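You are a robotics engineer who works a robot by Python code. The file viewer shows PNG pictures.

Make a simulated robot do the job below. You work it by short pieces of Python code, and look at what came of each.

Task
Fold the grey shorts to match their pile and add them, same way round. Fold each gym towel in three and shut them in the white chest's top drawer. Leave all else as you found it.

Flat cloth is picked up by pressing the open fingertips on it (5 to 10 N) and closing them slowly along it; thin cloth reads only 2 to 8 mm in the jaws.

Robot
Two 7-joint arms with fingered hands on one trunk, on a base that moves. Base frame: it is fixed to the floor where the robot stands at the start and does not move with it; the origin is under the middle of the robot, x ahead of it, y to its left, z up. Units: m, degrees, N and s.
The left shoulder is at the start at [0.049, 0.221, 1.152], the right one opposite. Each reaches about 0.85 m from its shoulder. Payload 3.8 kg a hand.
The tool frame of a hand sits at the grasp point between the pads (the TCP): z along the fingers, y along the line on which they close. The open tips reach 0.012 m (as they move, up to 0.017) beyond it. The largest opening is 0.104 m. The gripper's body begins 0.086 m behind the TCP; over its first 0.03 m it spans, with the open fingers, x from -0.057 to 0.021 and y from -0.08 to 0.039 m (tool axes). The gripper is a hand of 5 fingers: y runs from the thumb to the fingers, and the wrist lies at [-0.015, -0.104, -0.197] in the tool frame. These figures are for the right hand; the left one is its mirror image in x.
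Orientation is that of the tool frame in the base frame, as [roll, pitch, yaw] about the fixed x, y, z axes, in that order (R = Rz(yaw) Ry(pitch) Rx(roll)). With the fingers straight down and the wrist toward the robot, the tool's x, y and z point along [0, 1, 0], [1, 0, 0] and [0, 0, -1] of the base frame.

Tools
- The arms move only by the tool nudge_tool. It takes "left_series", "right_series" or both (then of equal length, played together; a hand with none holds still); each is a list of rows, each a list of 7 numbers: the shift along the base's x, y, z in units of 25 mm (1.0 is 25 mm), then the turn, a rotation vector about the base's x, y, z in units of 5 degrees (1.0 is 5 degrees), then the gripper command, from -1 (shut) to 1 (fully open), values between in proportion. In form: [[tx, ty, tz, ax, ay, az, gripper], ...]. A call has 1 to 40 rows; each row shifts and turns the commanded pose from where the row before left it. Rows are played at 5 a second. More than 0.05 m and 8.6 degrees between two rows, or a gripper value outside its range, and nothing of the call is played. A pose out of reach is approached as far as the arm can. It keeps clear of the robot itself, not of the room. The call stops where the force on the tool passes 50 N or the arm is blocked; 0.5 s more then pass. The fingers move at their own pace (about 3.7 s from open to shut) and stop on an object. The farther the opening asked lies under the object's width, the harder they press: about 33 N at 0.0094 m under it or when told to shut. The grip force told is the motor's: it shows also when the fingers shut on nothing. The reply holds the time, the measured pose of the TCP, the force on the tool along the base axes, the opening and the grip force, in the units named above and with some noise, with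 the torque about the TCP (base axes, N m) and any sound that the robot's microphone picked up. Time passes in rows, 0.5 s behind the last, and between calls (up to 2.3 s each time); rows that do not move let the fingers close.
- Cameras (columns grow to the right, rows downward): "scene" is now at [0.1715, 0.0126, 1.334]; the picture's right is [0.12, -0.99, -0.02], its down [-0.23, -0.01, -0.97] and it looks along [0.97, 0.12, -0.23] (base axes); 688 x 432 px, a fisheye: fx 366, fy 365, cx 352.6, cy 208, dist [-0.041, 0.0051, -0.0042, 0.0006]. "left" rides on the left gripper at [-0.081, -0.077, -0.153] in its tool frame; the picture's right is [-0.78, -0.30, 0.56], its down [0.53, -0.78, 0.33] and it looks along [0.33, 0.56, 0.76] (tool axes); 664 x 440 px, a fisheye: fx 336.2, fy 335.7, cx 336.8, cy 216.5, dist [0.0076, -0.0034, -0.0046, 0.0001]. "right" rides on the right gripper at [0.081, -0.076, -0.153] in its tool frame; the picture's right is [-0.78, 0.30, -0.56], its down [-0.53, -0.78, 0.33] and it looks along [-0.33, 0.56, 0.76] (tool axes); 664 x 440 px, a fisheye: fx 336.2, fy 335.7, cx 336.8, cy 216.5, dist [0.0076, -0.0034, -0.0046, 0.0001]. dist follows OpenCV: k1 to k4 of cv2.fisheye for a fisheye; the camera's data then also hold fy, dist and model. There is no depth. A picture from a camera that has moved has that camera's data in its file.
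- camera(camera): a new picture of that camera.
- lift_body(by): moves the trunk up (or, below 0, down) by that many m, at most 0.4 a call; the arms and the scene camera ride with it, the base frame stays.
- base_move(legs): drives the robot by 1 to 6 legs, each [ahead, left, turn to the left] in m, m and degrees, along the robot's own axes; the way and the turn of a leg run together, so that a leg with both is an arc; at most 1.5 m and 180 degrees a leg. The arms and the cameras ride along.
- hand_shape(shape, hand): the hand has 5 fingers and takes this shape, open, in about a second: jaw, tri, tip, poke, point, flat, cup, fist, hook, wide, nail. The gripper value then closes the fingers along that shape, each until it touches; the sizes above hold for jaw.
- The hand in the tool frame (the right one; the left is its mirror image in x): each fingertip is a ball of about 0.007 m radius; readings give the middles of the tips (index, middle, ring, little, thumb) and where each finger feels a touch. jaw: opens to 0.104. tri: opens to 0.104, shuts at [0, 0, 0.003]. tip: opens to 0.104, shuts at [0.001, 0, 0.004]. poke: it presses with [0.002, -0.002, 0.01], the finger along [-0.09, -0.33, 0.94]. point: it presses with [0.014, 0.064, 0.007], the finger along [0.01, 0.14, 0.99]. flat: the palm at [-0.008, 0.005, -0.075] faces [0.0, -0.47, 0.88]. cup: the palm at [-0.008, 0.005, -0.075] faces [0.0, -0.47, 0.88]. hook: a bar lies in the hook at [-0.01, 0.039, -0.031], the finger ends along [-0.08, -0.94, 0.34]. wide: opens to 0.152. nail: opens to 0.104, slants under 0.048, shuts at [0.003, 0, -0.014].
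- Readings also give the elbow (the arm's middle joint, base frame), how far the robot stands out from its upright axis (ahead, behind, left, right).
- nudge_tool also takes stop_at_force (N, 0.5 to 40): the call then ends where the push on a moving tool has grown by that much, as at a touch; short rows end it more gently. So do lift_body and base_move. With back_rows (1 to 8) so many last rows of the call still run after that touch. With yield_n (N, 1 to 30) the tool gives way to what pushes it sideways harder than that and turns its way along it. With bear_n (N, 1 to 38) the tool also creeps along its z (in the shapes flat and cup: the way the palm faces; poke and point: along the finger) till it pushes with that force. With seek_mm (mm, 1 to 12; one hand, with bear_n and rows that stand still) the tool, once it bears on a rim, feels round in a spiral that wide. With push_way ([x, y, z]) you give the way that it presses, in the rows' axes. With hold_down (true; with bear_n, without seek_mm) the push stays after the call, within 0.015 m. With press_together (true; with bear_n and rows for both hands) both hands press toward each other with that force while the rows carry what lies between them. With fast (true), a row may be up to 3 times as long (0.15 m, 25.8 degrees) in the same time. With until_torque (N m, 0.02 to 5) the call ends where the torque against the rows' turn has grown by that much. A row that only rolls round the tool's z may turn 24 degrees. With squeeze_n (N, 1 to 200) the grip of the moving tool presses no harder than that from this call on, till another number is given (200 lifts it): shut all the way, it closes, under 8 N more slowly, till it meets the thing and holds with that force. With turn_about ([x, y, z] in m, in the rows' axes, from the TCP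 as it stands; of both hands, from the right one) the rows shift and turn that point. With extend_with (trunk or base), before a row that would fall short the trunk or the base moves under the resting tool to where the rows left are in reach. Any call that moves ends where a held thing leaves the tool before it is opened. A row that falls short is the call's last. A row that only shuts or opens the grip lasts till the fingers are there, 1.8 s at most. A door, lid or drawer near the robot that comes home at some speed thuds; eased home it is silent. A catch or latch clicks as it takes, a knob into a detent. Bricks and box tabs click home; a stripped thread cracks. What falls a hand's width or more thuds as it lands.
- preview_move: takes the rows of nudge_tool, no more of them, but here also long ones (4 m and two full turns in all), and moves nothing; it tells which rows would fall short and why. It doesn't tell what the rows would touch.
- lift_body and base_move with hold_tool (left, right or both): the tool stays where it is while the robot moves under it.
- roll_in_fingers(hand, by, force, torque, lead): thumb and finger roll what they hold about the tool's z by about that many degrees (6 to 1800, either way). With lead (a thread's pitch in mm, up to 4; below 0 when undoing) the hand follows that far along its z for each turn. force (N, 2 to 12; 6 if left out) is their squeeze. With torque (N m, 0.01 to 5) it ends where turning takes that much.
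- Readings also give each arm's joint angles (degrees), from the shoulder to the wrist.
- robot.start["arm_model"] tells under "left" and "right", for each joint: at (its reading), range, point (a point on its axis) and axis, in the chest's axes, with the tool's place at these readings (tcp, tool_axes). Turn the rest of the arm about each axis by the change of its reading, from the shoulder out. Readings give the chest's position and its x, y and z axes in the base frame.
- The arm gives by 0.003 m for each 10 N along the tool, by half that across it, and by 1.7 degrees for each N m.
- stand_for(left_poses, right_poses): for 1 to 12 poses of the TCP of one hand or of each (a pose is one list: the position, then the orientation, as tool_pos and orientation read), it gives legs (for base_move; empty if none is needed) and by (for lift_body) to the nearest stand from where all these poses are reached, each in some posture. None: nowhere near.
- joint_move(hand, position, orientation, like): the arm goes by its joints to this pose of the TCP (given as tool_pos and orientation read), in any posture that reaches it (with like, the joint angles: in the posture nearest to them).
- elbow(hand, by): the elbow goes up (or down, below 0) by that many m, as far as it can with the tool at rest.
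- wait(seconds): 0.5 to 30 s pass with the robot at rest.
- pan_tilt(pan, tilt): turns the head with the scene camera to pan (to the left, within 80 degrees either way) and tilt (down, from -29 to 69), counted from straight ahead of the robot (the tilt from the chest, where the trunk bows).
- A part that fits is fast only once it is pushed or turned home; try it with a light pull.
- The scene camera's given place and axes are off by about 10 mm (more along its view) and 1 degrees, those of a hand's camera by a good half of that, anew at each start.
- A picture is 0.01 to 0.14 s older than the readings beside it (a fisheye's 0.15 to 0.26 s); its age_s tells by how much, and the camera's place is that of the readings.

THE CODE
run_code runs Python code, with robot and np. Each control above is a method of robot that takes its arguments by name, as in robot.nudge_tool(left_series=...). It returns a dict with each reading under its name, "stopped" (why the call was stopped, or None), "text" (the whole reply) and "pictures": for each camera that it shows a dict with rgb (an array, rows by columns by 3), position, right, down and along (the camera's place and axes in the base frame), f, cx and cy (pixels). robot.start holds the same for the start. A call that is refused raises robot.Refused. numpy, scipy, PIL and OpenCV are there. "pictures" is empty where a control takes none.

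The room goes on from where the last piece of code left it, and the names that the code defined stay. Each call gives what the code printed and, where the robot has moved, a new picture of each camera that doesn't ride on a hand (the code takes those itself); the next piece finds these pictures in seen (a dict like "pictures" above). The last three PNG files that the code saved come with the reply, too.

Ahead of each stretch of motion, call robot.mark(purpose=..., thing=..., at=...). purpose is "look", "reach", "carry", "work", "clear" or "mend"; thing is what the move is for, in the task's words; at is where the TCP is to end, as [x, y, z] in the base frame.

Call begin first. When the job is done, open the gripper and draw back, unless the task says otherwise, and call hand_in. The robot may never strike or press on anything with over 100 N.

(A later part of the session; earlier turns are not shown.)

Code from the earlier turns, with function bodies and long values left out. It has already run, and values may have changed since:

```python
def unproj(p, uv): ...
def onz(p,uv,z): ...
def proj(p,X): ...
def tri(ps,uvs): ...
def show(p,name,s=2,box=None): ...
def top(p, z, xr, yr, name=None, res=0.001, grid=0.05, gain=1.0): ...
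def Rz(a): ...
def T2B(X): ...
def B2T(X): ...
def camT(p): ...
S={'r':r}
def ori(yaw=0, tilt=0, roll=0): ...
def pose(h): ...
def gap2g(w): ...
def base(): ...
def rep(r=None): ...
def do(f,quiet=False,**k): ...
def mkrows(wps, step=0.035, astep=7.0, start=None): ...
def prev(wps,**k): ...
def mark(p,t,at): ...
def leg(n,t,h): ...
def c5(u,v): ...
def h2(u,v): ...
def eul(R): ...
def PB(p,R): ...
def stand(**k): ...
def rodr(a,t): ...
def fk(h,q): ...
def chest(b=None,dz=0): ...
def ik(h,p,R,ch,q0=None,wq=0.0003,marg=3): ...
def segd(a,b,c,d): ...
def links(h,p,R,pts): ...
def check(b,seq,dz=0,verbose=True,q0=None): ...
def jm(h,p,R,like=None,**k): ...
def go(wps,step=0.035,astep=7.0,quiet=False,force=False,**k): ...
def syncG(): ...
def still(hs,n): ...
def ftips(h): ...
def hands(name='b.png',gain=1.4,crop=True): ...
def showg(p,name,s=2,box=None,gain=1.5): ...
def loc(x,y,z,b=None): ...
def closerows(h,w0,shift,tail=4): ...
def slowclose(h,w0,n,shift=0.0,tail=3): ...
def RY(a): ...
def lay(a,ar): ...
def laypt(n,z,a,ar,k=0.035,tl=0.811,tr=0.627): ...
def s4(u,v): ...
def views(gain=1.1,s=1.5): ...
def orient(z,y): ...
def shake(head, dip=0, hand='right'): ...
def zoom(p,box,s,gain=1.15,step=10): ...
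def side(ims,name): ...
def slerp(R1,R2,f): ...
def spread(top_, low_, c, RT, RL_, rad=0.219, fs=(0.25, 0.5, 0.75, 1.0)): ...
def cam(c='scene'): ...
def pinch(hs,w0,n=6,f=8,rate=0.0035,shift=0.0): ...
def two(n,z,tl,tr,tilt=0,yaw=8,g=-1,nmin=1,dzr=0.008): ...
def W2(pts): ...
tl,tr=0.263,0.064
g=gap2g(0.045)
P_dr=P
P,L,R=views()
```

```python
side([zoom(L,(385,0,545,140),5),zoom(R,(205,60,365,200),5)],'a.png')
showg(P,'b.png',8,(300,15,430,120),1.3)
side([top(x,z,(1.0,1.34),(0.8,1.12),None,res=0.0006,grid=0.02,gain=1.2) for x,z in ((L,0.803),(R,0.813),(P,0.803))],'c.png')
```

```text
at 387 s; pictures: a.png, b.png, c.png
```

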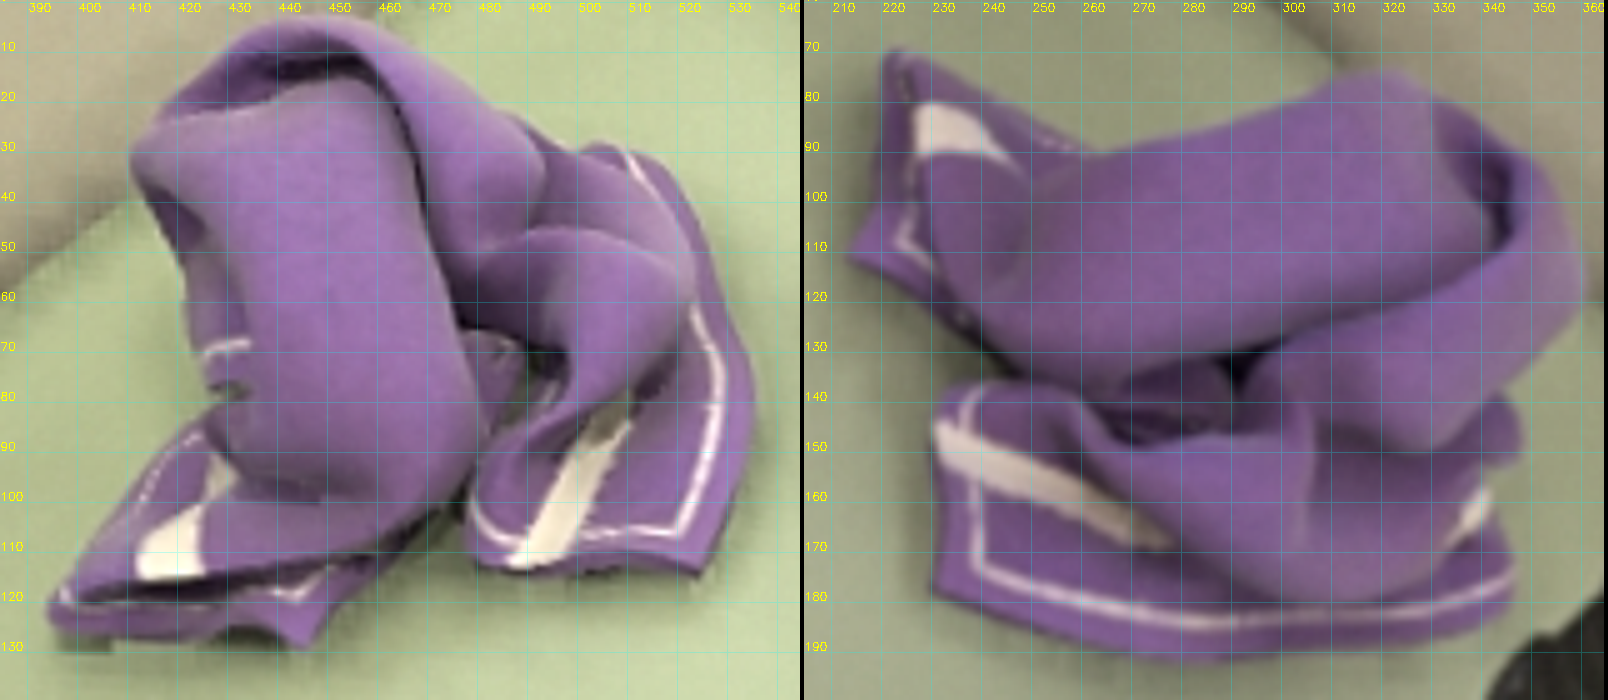

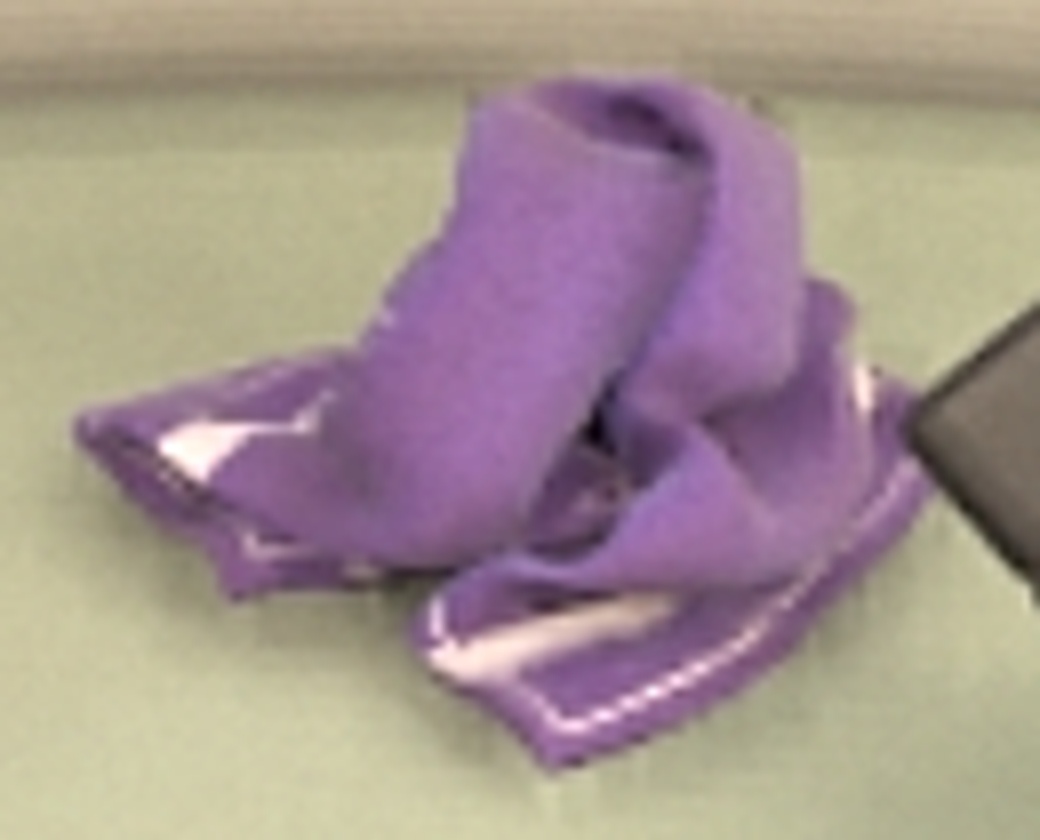

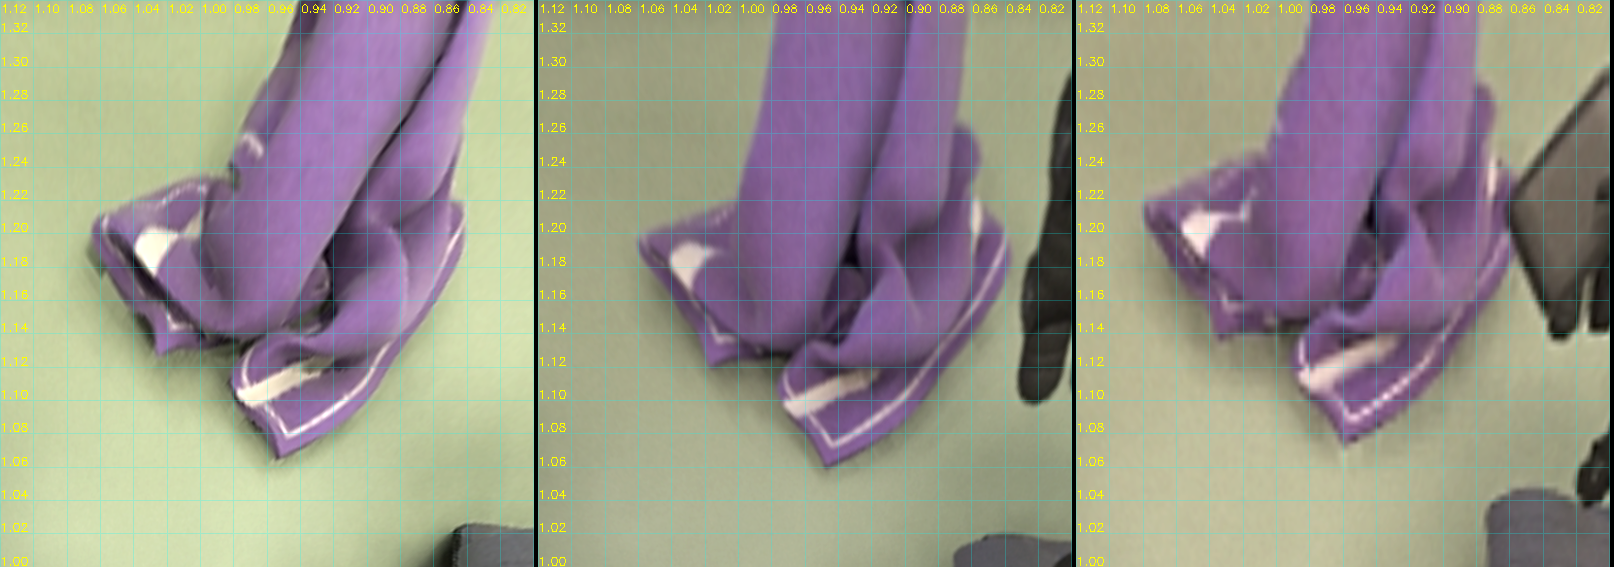

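```python
showg(P_dr,'a.png',9,(65,0,215,75),1.25)
print(tri([L,R],[(522,114),(230,178)]),tri([L,R],[(502,29),(346,174)]),tri([L,R],[(444,129),(213,111)]),tri([L,R],[(394,122),(221,70)]),tri([L,R],[(445,3),(335,90)]))
```

```text
(array([1.077, 0.949, 0.793]), [0.07755543877654206, 0.08006896648417583]) (array([1.241, 0.831, 0.786]), [1.3998701402708686, 1.4019081110246445]) (array([1.141, 1.024, 0.794]), [0.33402969285372686, 0.33482699331114596]) (array([1.201, 1.064, 0.807]), [0.05973512594992805, 0.07187703010816078]) (array([1.181, 0.926, 0.904]), [0.6448479077829534, 0.6554653105580629])
at 387 s; pictures: a.png
```

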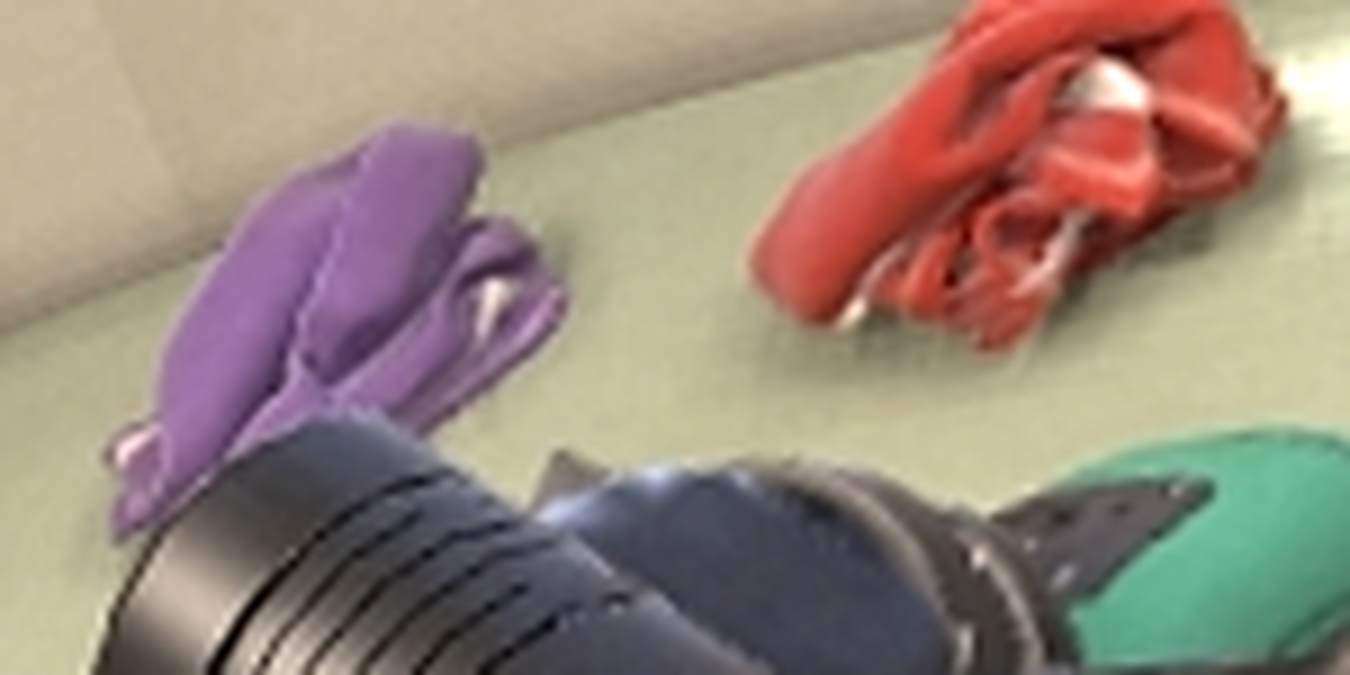

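```python
b=base()
q0={h:np.array(S['r'][h+'_joint angles'],float) for h in ('left','right')}
for ly,lr,ry,rr in [(-5,0,50,0),(10,0,50,0),(20,-15,55,10),(30,-15,55,10),(30,0,55,0)]:
    print(ly,lr,ry,rr)
    check(b,[{'left':([1.085,0.95,0.81],ori(ly,9,lr)),'right':([1.175,0.868,0.82],ori(ry,9,rr))}],q0=q0)
```

```text
-5 0 50 0
 l e0.000 a0.0 q[ 50  -2 -42  69  -1 -65  39] el[0.7  1.18 0.94] r e0.004 a1.1 q[ 78   3 -15  12  56 -54 -65] el[0.77 0.76 1.07] clr 0.018
10 0 50 0
 l e0.000 a0.0 q[ 52  -6 -45  64 -11 -73  55] el[0.7  1.16 0.96] r e0.004 a1.1 q[ 78   3 -15  12  56 -54 -65] el[0.77 0.76 1.07] clr -0.010
20 -15 55 10
 l e0.000 a0.0 q[ 46  -4 -40  71 -13 -68  67] el[0.68 1.17 0.93] r e0.023 a6.6 q[ 78   4 -19  11  66 -60 -68] el[0.77 0.75 1.08] clr 0.035
30 -15 55 10
 l e0.000 a0.0 q[ 48  -7 -42  67 -18 -74  78] el[0.69 1.15 0.94] r e0.023 a6.6 q[ 78   4 -19  11  66 -60 -68] el[0.77 0.75 1.08] clr 0.016
30 0 55 0
 l e0.000 a0.0 q[ 59 -14 -47  49 -17 -82  75] el[0.72 1.11 0.99] r e0.009 a2.5 q[ 79   4 -24  12  67 -56 -70] el[0.77 0.76 1.08] clr -0.044
at 387 s; pictures: none, as the robot has not moved
```

```python
mark('reach','purple gym towel',[1.092,0.946,0.81])
g=gap2g(0.046)
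go({'left':[([1.03,1.0,0.90],ori(15,10,-5),g),([1.08,0.948,0.855],ori(28,9,-5),g)],'right':[([0.95,0.80,0.94],ori(8,12),g),([0.96,0.74,0.95],ori(8,12),g)]},step=0.035)
P,L,R=views()
top(L,0.803,(1.0,1.26),(0.82,1.08),'c.png',res=0.0004,grid=0.02,gain=1.2)
print(ftips('left'))
```

```text
t 389.4 stopped None base [0.435 0.984 0.1  ] out [0.69, 0.36, 0.34, 0.48] chest [0.447 0.986 1.153]
  left [1.079 0.948 0.856] y [0.87 0.46 0.15] z [ 0.18 -0.   -0.98] F [ 0.1  0.6 -0.1] gap 0.0429 gf 0.0 el [0.73  1.157 0.992] q [ 62  -5 -55  64  -4 -87  78]
  right [0.96  0.74  0.951] y [0.97 0.14 0.21] z [ 0.2   0.03 -0.98] F [ 0.1  0.7 -1. ] gap 0.0452 gf 0.1 el [0.578 0.582 0.937] q [ 24  39  -5 125  34 -82  19]
   left joints allow a turn about the tool's z of: [130.0, -30.0] | right joints allow a turn about the tool's z of: [60.0, -200.0]
[[1.109 0.956 0.857]
 [1.101 0.971 0.855]
 [1.093 0.986 0.859]
 [1.086 1.001 0.869]
 [1.054 0.934 0.848]]
at 389 s; pictures: scene, a.png, b.png, c.png
```

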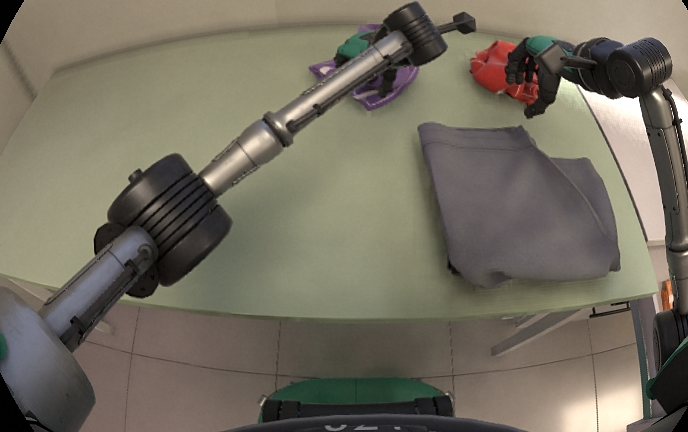

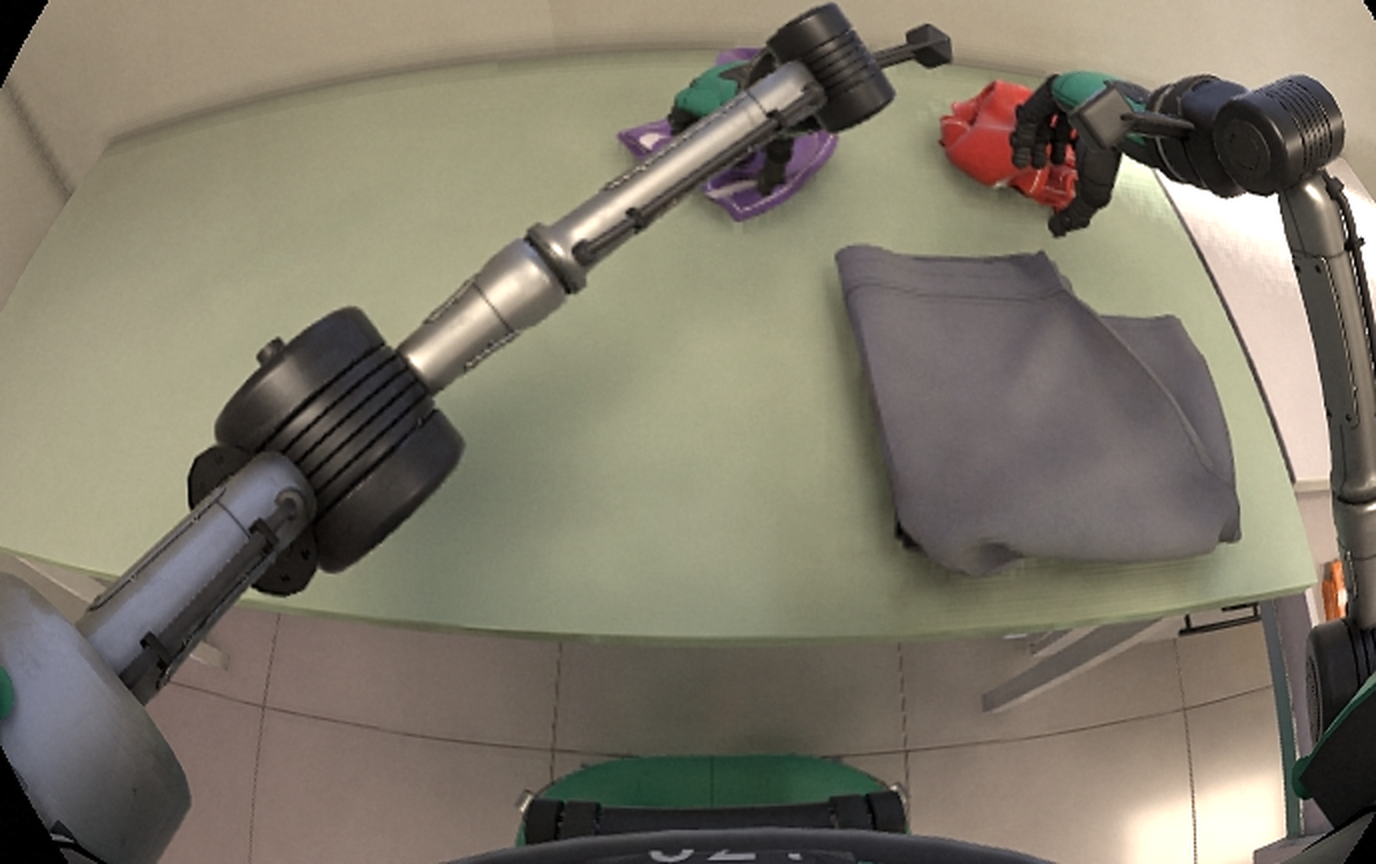

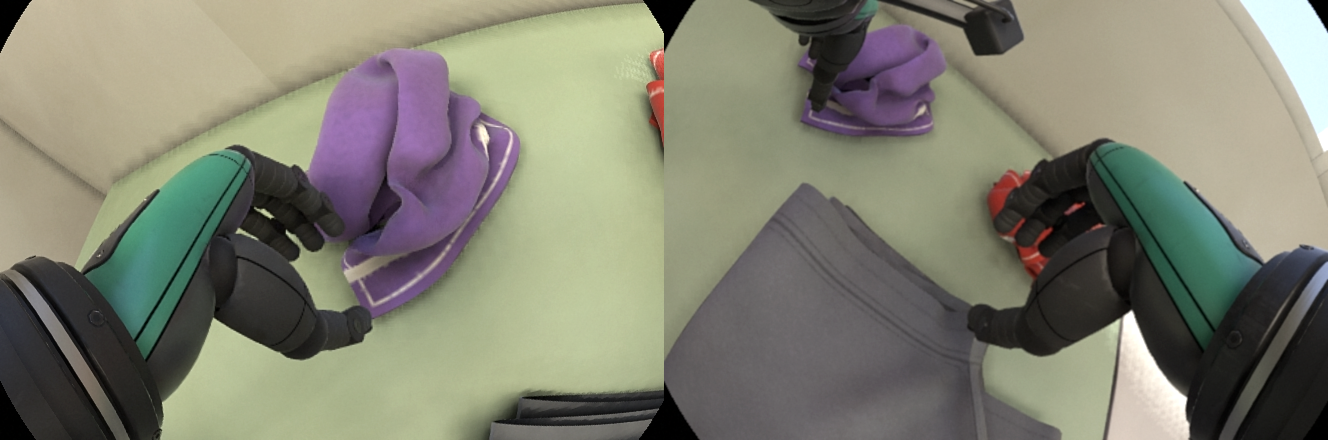

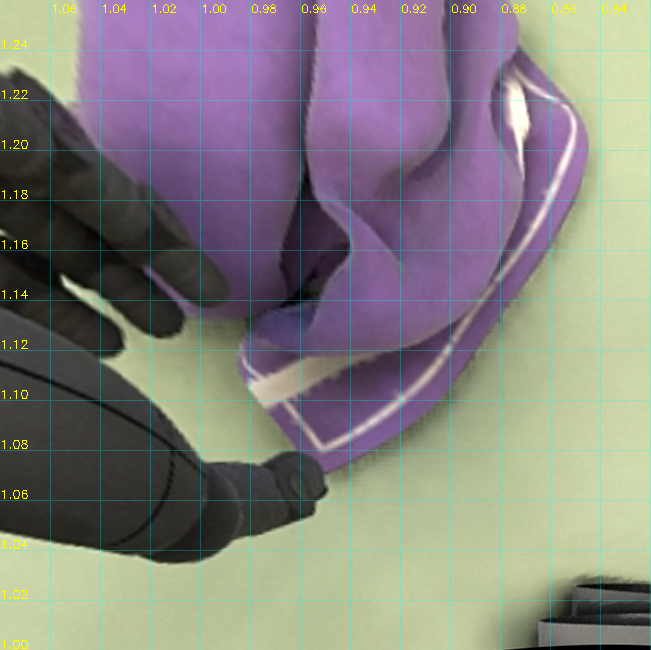

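```python
g=gap2g(0.032)
go({'left':[([1.078,0.943,0.835],ori(27,12,0),g),([1.085,0.945,0.816],ori(27,12,0),g,2)]},step=0.012,quiet=True)
pinch(['left'],0.032,shift=0.3)
```

```text
['left_touch: [-, -, -, -, [-0.0023, -0.0263, 0.0116]]']
t 396.4 stopped None base [0.435 0.984 0.1  ] out [0.7, 0.36, 0.34, 0.48] chest [0.446 0.986 1.154]
  left [1.093 0.947 0.804] y [0.87 0.45 0.21] z [ 0.2   0.09 -0.98] F [-0.7 -0.8  9.3] gap 0.0059 gf 32.6 el [0.734 1.135 1.008] q [ 66  -9 -66  48  -1 -79  84]
  right [0.959 0.74  0.951] y [0.97 0.14 0.21] z [ 0.21  0.03 -0.98] F [-0.2  0.2 -0.5] gap 0.0452 gf 0.1 el [0.578 0.582 0.937] q [ 24  39  -5 125  34 -82  19]
   left joints allow a turn about the tool's z of: [110.0, -10.0]
left z [0.81] y: index 0.0111 mid 0.0108 thumb -0.0018
at 396 s; pictures: scene, c.png
```

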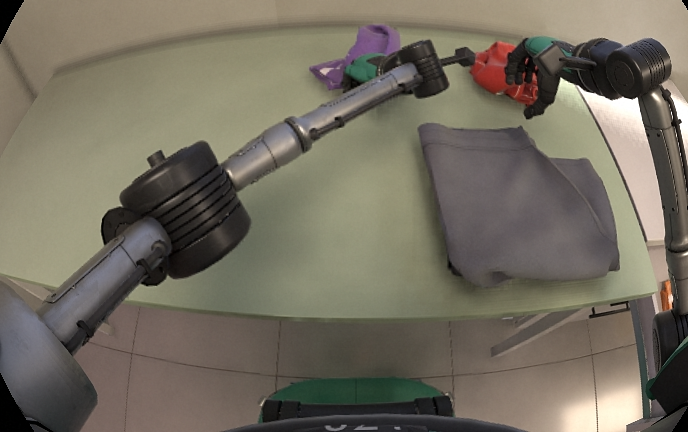

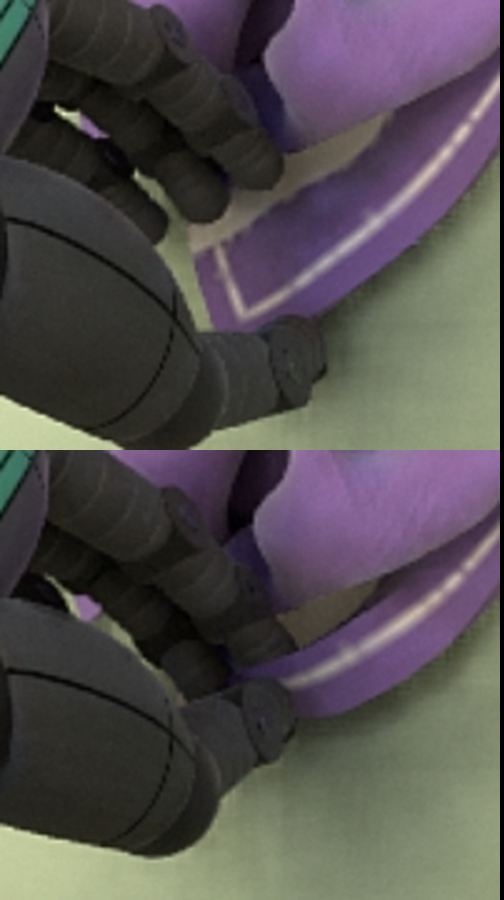

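```python
mark('work','purple gym towel',[0.92,1.14,0.825])
go({'left':[([1.07,0.96,0.822],ori(25,12),None),([0.99,1.03,0.825],ori(15,12),None),([0.92,1.14,0.825],ori(5,12),None)]},step=0.022)
P,L,R=views()
top(P,0.803,(0.8,1.34),(0.8,1.3),'c.png',res=0.0007,gain=1.2)
```

```text
t 399.5 stopped None base [0.435 0.984 0.   ] out [0.58, 0.36, 0.51, 0.48] chest [0.447 0.986 1.153]
  left [0.919 1.142 0.82 ] y [0.97 0.09 0.21] z [ 0.2   0.02 -0.98] F [ 0.4 -0.1 -0.3] gap 0.0026 gf 33.2 el [0.622 1.432 1.019] q [ 52  56 -71 126  10 -75  79]
  right [0.959 0.74  0.951] y [0.97 0.14 0.21] z [ 0.21  0.03 -0.98] F [-0.1  0.3 -0.3] gap 0.0452 gf 0.1 el [0.578 0.582 0.937] q [ 24  39  -5 125  34 -82  19]
   left joints allow a turn about the tool's z of: [240.0, -50.0]
at 400 s; pictures: scene, a.png, b.png, c.png
```

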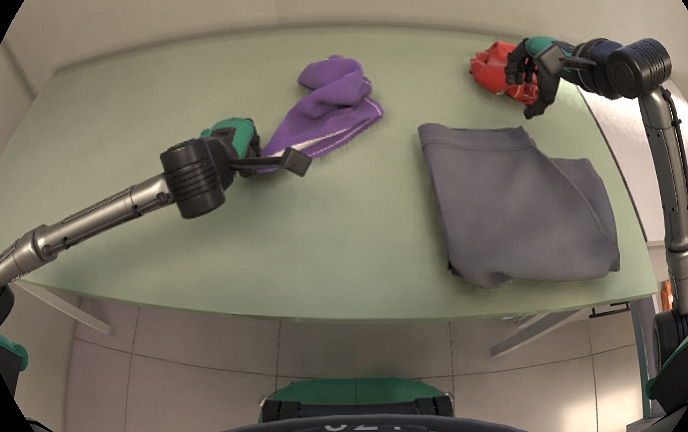

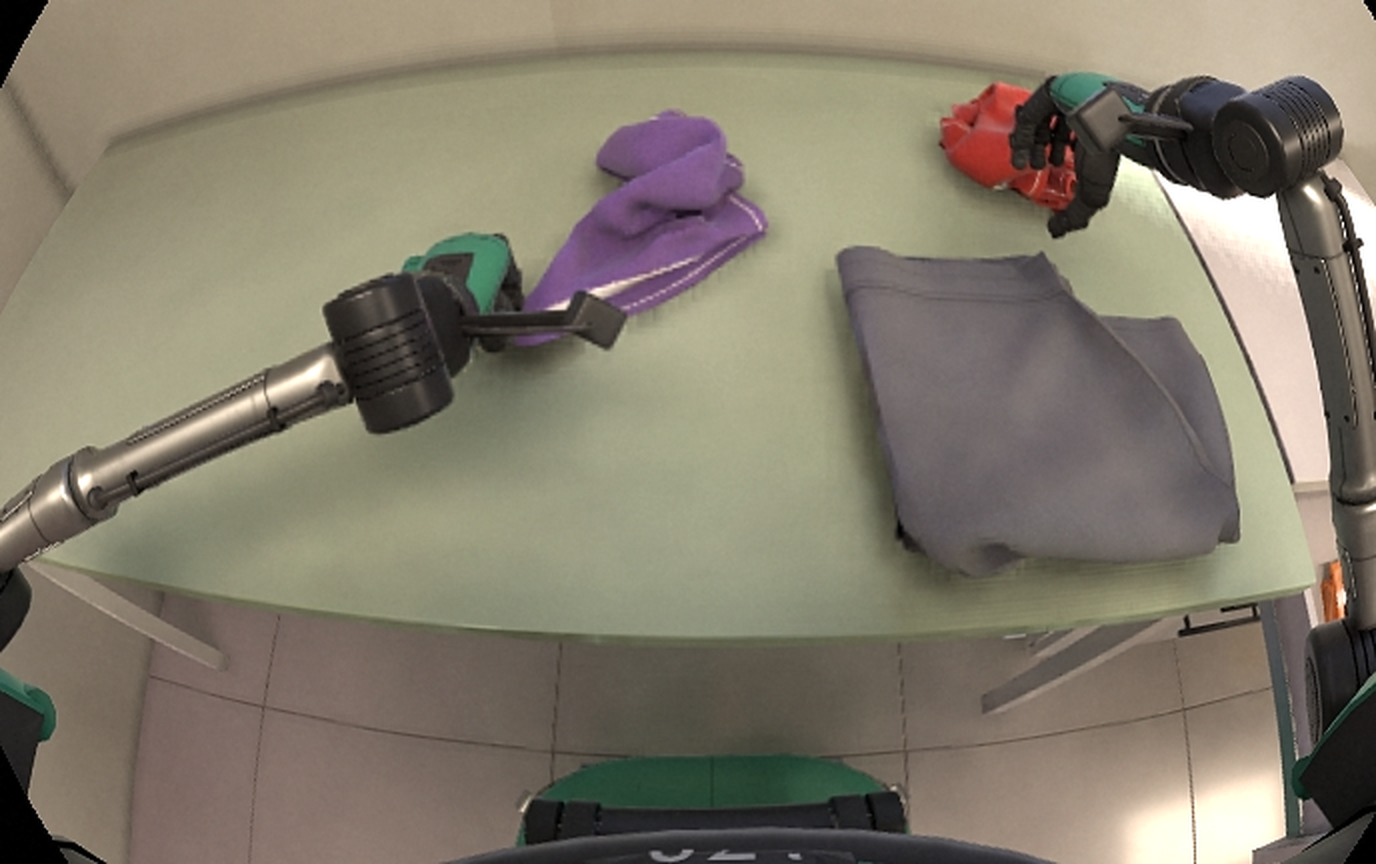

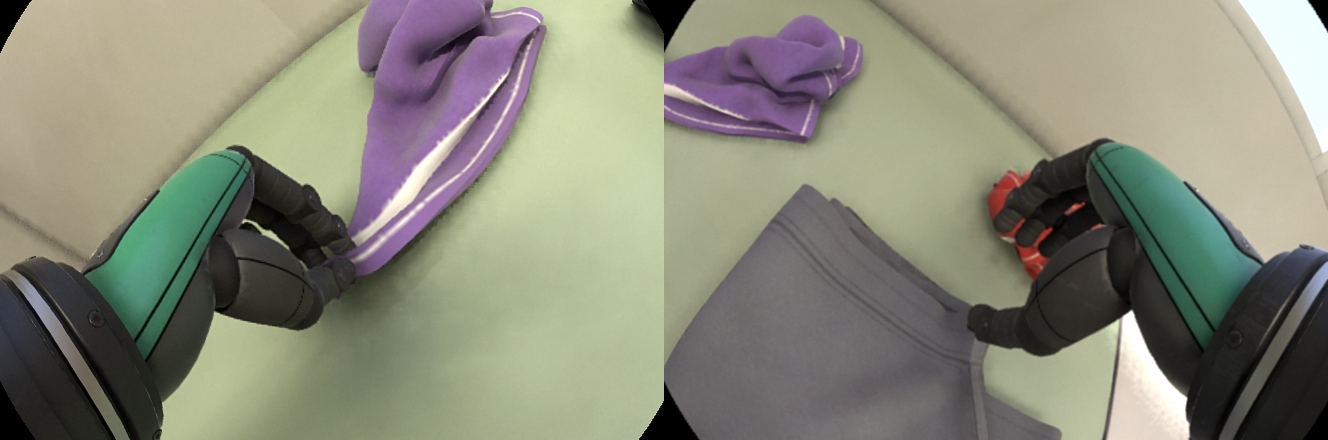

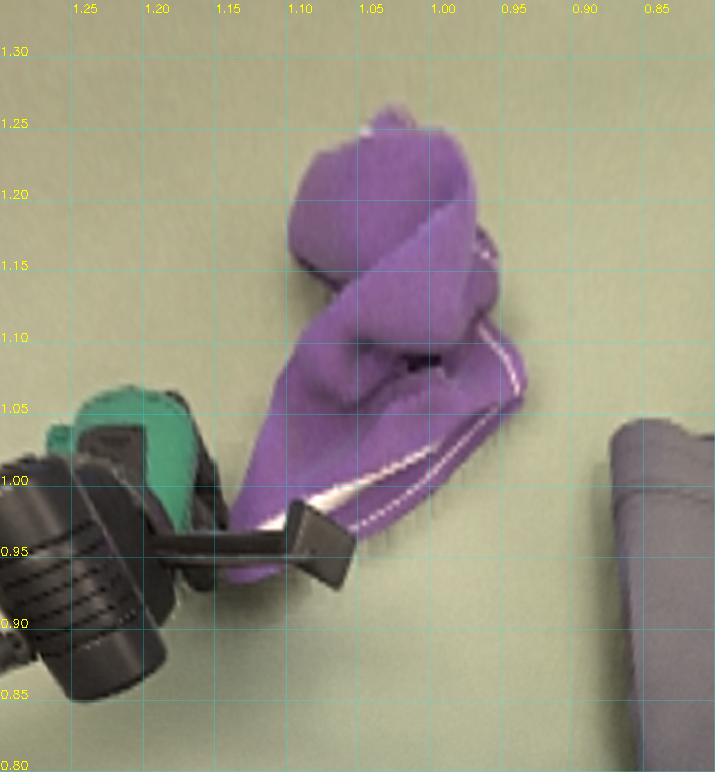

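```python
mark('reach','purple gym towel',[1.05,0.96,0.82])
g=gap2g(0.04)
go({'right':[([1.0,0.86,0.92],ori(22,12),g),([1.03,0.93,0.87],ori(32,10),g)]},step=0.035)
P,L,R=views()
side([top(R,0.813,(0.96,1.16),(0.88,1.08),None,res=0.0003,grid=0.02,gain=1.3),top(L,0.803,(0.96,1.16),(0.88,1.08),None,res=0.0003,grid=0.02,gain=1.2)],'c.png')
side([zoom(R,(200,130,380,330),4),zoom(L,(460,0,580,120),6)],'a.png')
```

```text
t 401.6 stopped None base [0.435 0.984 0.   ] out [0.66, 0.36, 0.51, 0.38] chest [0.448 0.986 1.153]
  left [0.92  1.142 0.82 ] y [0.97 0.09 0.2 ] z [ 0.2   0.03 -0.98] F [ 0.2  0.1 -0.4] gap 0.0026 gf 32.9 el [0.622 1.432 1.019] q [ 52  56 -71 126  10 -75  79]
  right [1.03  0.931 0.869] y [0.84 0.52 0.17] z [ 0.14  0.1  -0.98] F [ 0.2  0.4 -0.1] gap 0.0403 gf 0.1 el [0.663 0.679 0.929] q [ 41  20 -31  98  33 -68   4]
   right joints allow a turn about the tool's z of: [120.0, -110.0]
at 402 s; pictures: scene, b.png, c.png, a.png
```

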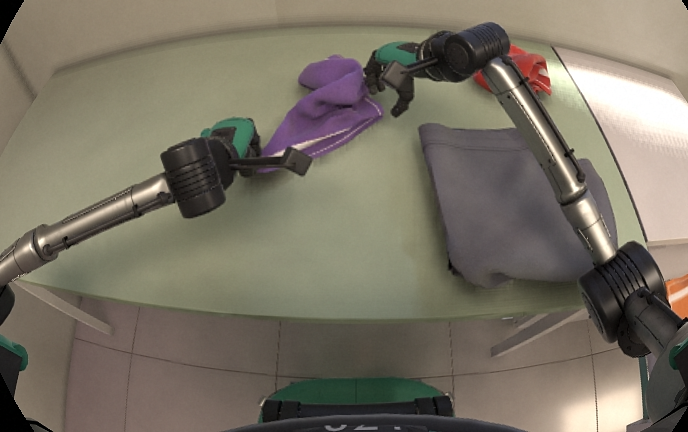

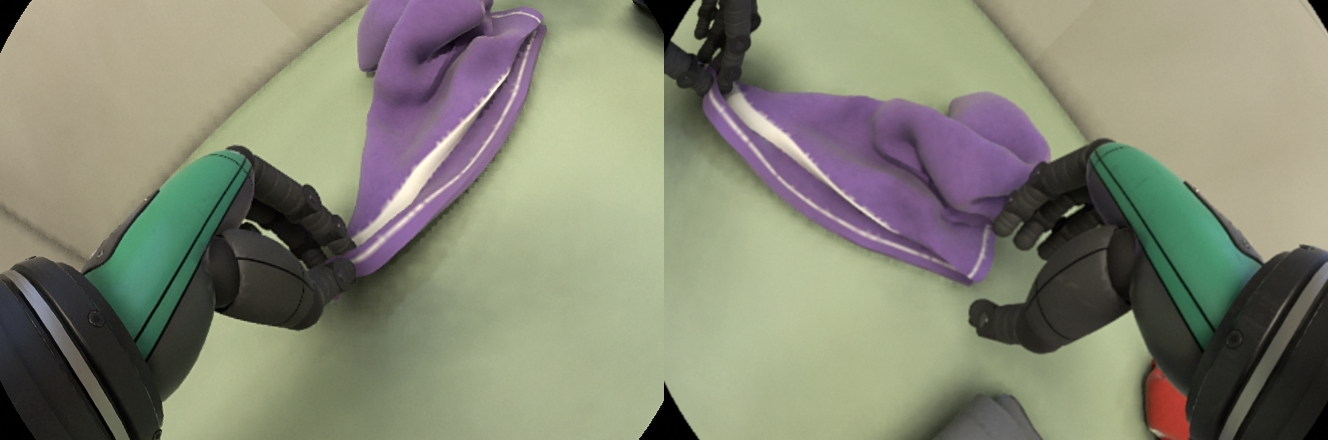

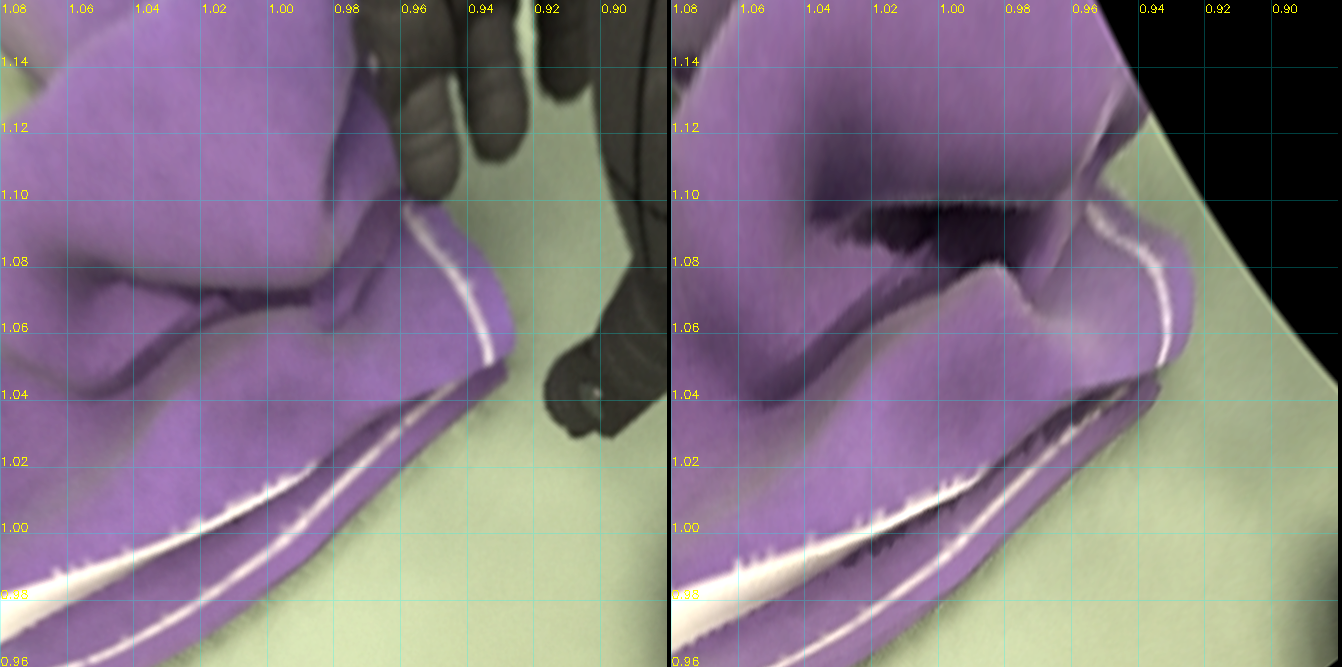

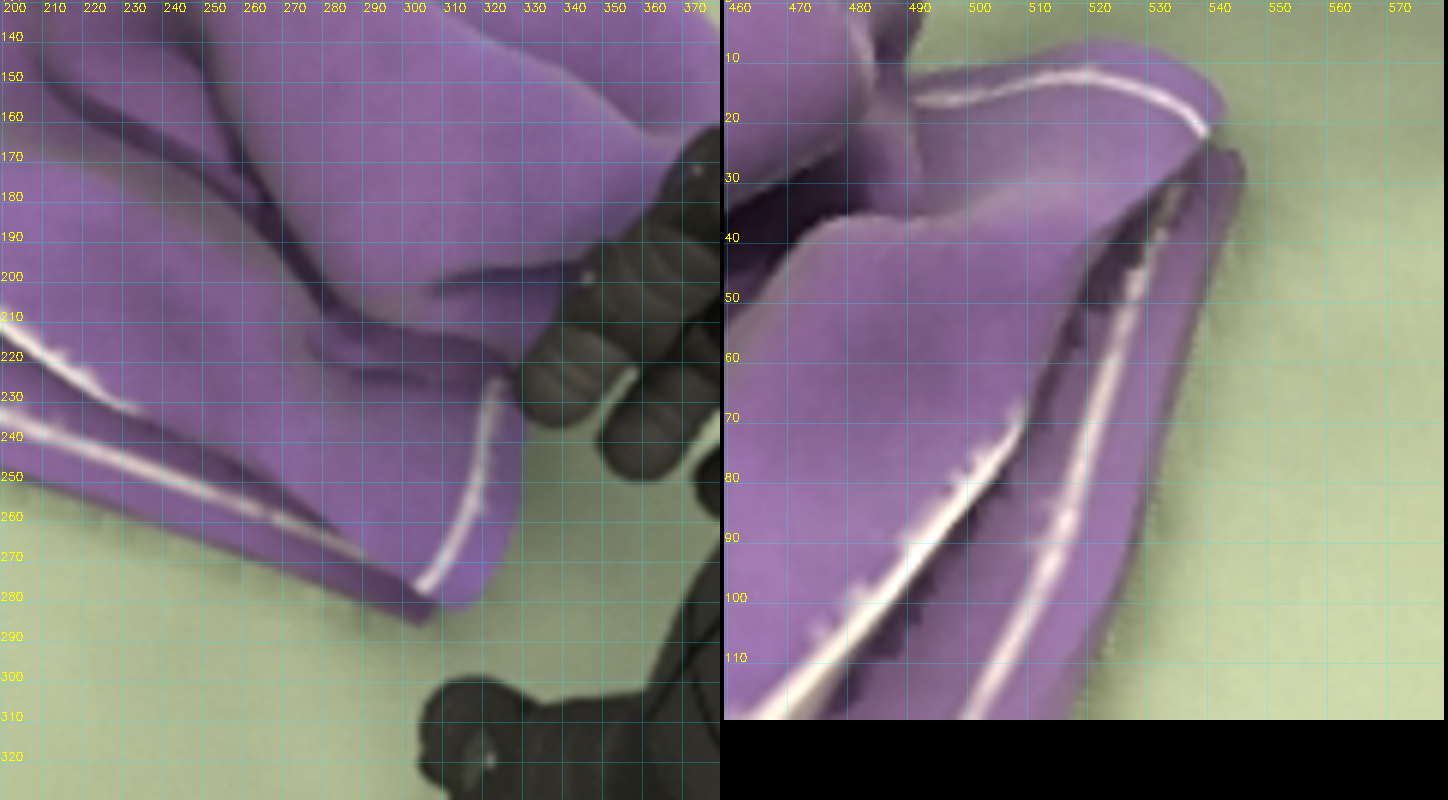

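```python
g=gap2g(0.05); Rr=ori(5,30)
th=np.array([0,-0.032,0.002])
X=np.array([1.005,0.987,0.823])
mark('work','purple gym towel',X-Rr@th)
go({'right':[(X+[-0.012,-0.008,0.022]-Rr@th,Rr,g),(X-Rr@th,Rr,g,3)]},step=0.02,astep=6)
do('nudge_tool',**still(['right'],5),bear_n=4,push_way=[0,0,-1])
print(ftips('right'),[l for l in S['r']['text'].split('\n') if 'touch' in l])
P,L,R=views()
side([zoom(R,(240,170,420,350),4),zoom(L,(420,0,600,180),4)],'a.png')
```

```text
t 404.0 stopped None base [0.435 0.984 0.   ] out [0.64, 0.36, 0.51, 0.34] chest [0.447 0.986 1.153]
  left [0.92  1.142 0.82 ] y [0.97 0.09 0.2 ] z [ 0.2   0.03 -0.98] F [ 0.2 -0.3 -0.3] gap 0.0026 gf 32.9 el [0.622 1.432 1.018] q [ 52  56 -71 126  10 -75  79]
  right [1.032 0.989 0.841] y [0.86 0.08 0.5 ] z [ 0.5   0.04 -0.86] F [-0.5  0.4  0.1] gap 0.0488 gf 0.1 el [0.625 0.721 0.892] q [ 32  13 -46  99 -22 -58  52]
   right joints allow a turn about the tool's z of: [50.0, -230.0]
t 405.2 stopped None base [0.435 0.984 0.   ] out [0.64, 0.36, 0.51, 0.34] chest [0.447 0.986 1.153]
  left [0.919 1.142 0.82 ] y [0.97 0.09 0.2 ] z [ 0.2   0.03 -0.98] F [ 0.3 -0.3 -0.3] gap 0.0026 gf 33.2 el [0.622 1.433 1.019] q [ 52  56 -71 126  10 -75  79]
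  right [1.032 0.989 0.834] y [0.86 0.08 0.5 ] z [ 0.5   0.04 -0.86] F [-0.3  0.2  2.1] gap 0.0488 gf 0.0 el [0.623 0.721 0.891] q [ 32  13 -46  98 -23 -57  52]
   right joints allow a turn about the tool's z of: [50.0, -230.0]
[[1.06  0.998 0.846]
 [1.063 0.98  0.846]
 [1.062 0.963 0.85 ]
 [1.06  0.949 0.862]
 [1.007 0.986 0.815]] []
at 405 s; pictures: scene, b.png, a.png
```

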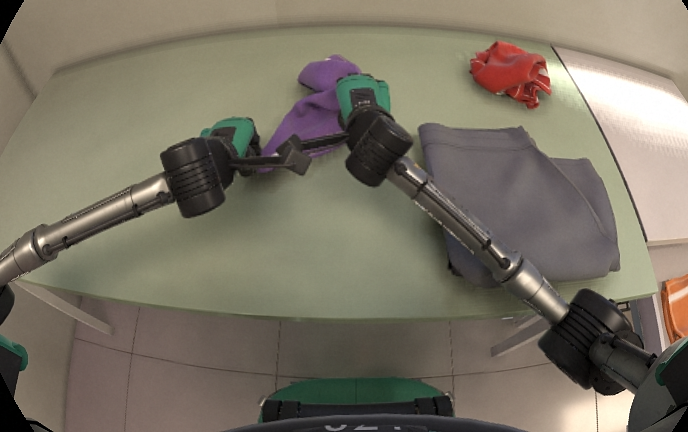

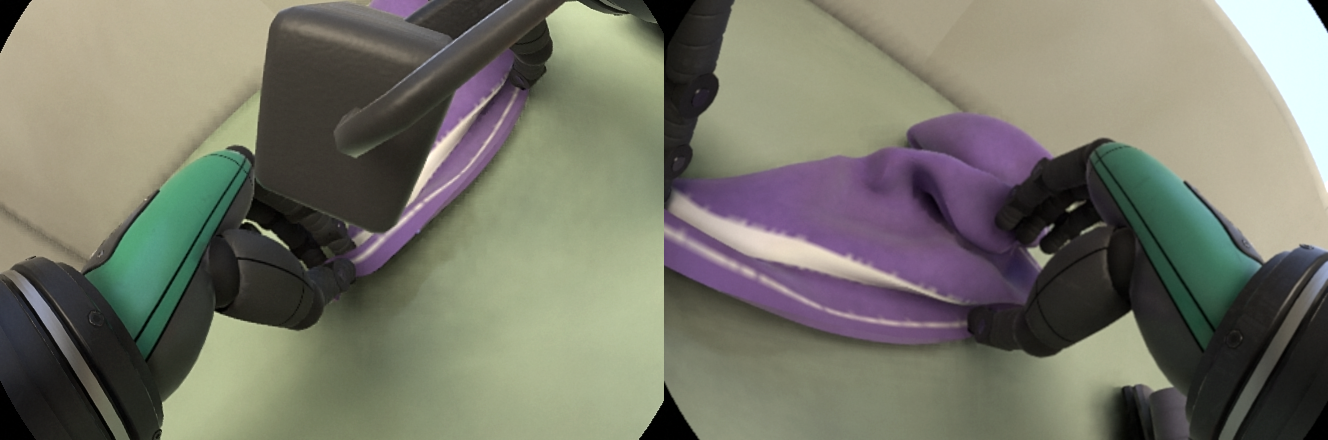

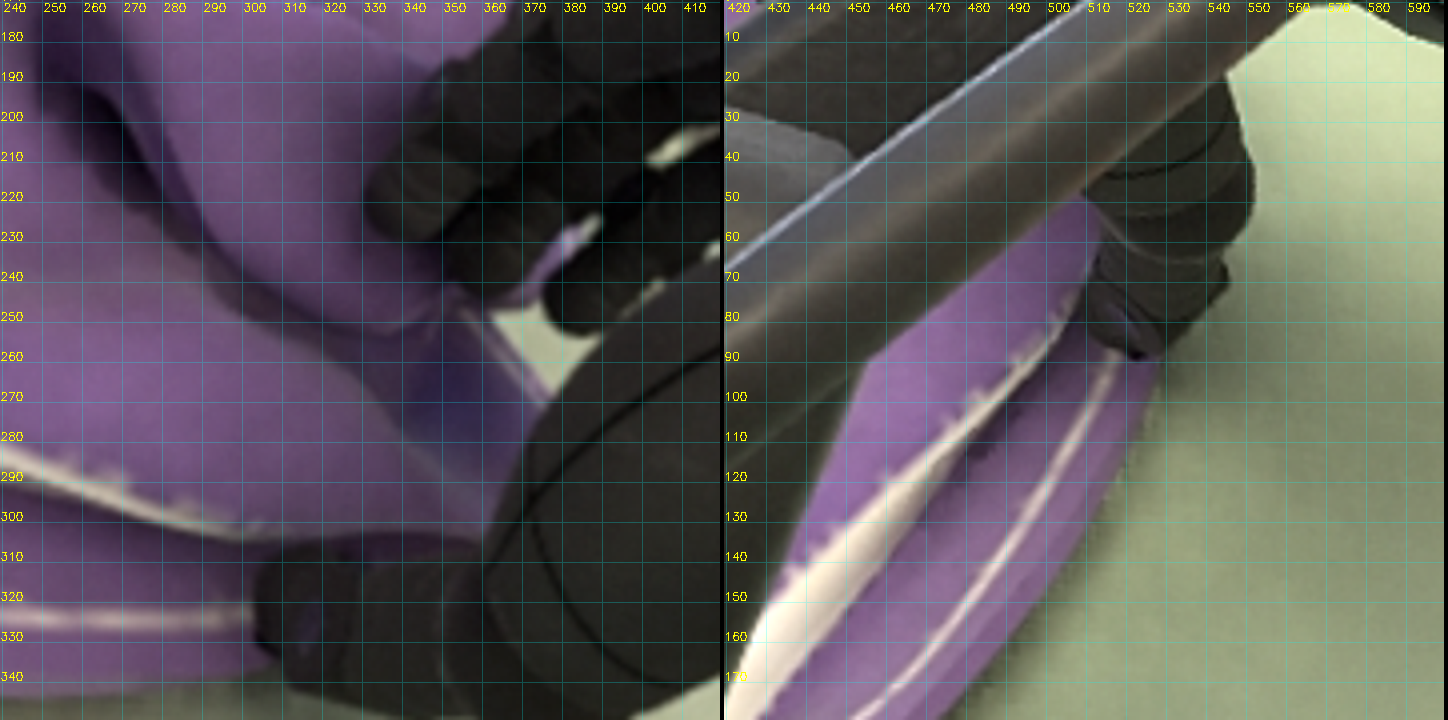

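```python
zt=0.8135
def rt(n,t,yaw,tilt=30,z=None):
    Rr=ori(yaw,tilt); return (np.array([n,t,zt if z is None else z])-Rr@th,Rr,None)
Lw=[([0.915,1.16,0.822],ori(-6,12,-4),None),([0.905,1.19,0.822],ori(-14,12,-6),None),([0.895,1.23,0.822],ori(-14,12,-6),None)]
Rw=[rt(0.992,0.996,12),rt(0.955,1.02,20),rt(0.915,1.056,20)]
q0={h:np.array(S['r'][h+'_joint angles'],float) for h in ('left','right')}
print(check(base(),[{'left':pose('left'),'right':pose('right')}]+[{'left':a[:2],'right':c[:2]} for a,c in zip(Lw,Rw)],q0=q0))
```

```text
l e0.000 a0.0 q[ 52  56 -71 126  10 -75  79] el[0.62 1.43 1.02] r e0.000 a0.0 q[ 32  13 -46  98 -23 -57  53] el[0.62 0.72 0.89] clr 0.006
 l e0.000 a0.0 q[ 51  67 -70 127  17 -54  72] el[0.59 1.47 1.05] r e0.000 a0.0 q[ 32  16 -48 101 -17 -53  49] el[0.62 0.71 0.89] clr 0.027
 l e0.000 a0.0 q[ 52  77 -71 127  26 -37  63] el[0.56 1.49 1.09] r e0.000 a0.0 q[ 30  19 -51 106 -13 -51  46] el[0.61 0.69 0.89] clr 0.049
 l e0.000 a0.0 q[ 51  84 -72 126  29 -29  61] el[0.53 1.49 1.11] r e0.000 a0.0 q[ 27  15 -55 109 -21 -56  48] el[0.6  0.71 0.88] clr 0.048
[0.    0.004 0.006]
at 405 s; pictures: none, as the robot has not moved
```

```python
mark('work','purple gym towel',Rw[-1][0])
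go({'left':Lw,'right':Rw},step=0.014,astep=4)
P,L,R=views()
top(P,0.803,(0.8,1.34),(0.8,1.3),'c.png',res=0.0007,gain=1.2)
```

```text
t 408.2 stopped None base [0.435 0.984 0.   ] out [0.55, 0.36, 0.58, 0.34] chest [0.447 0.985 1.154]
  left [0.895 1.23  0.821] y [ 0.95 -0.24  0.21] z [ 0.18 -0.15 -0.97] F [ 0.5 -0.7 -0.2] gap 0.0013 gf 33.2 el [0.53  1.495 1.112] q [ 49  84 -70 126  29 -30  60]
  right [0.94  1.065 0.834] y [0.82 0.29 0.5 ] z [ 0.47  0.16 -0.87] F [ 0.7 -0.2  6.8] gap 0.0505 gf 0.1 el [0.596 0.716 0.88 ] q [ 27  14 -54 109 -21 -57  47]
   left joints allow a turn about the tool's z of: [10.0, -130.0] | right joints allow a turn about the tool's z of: [50.0, -260.0]
at 408 s; pictures: scene, a.png, b.png, c.png
```

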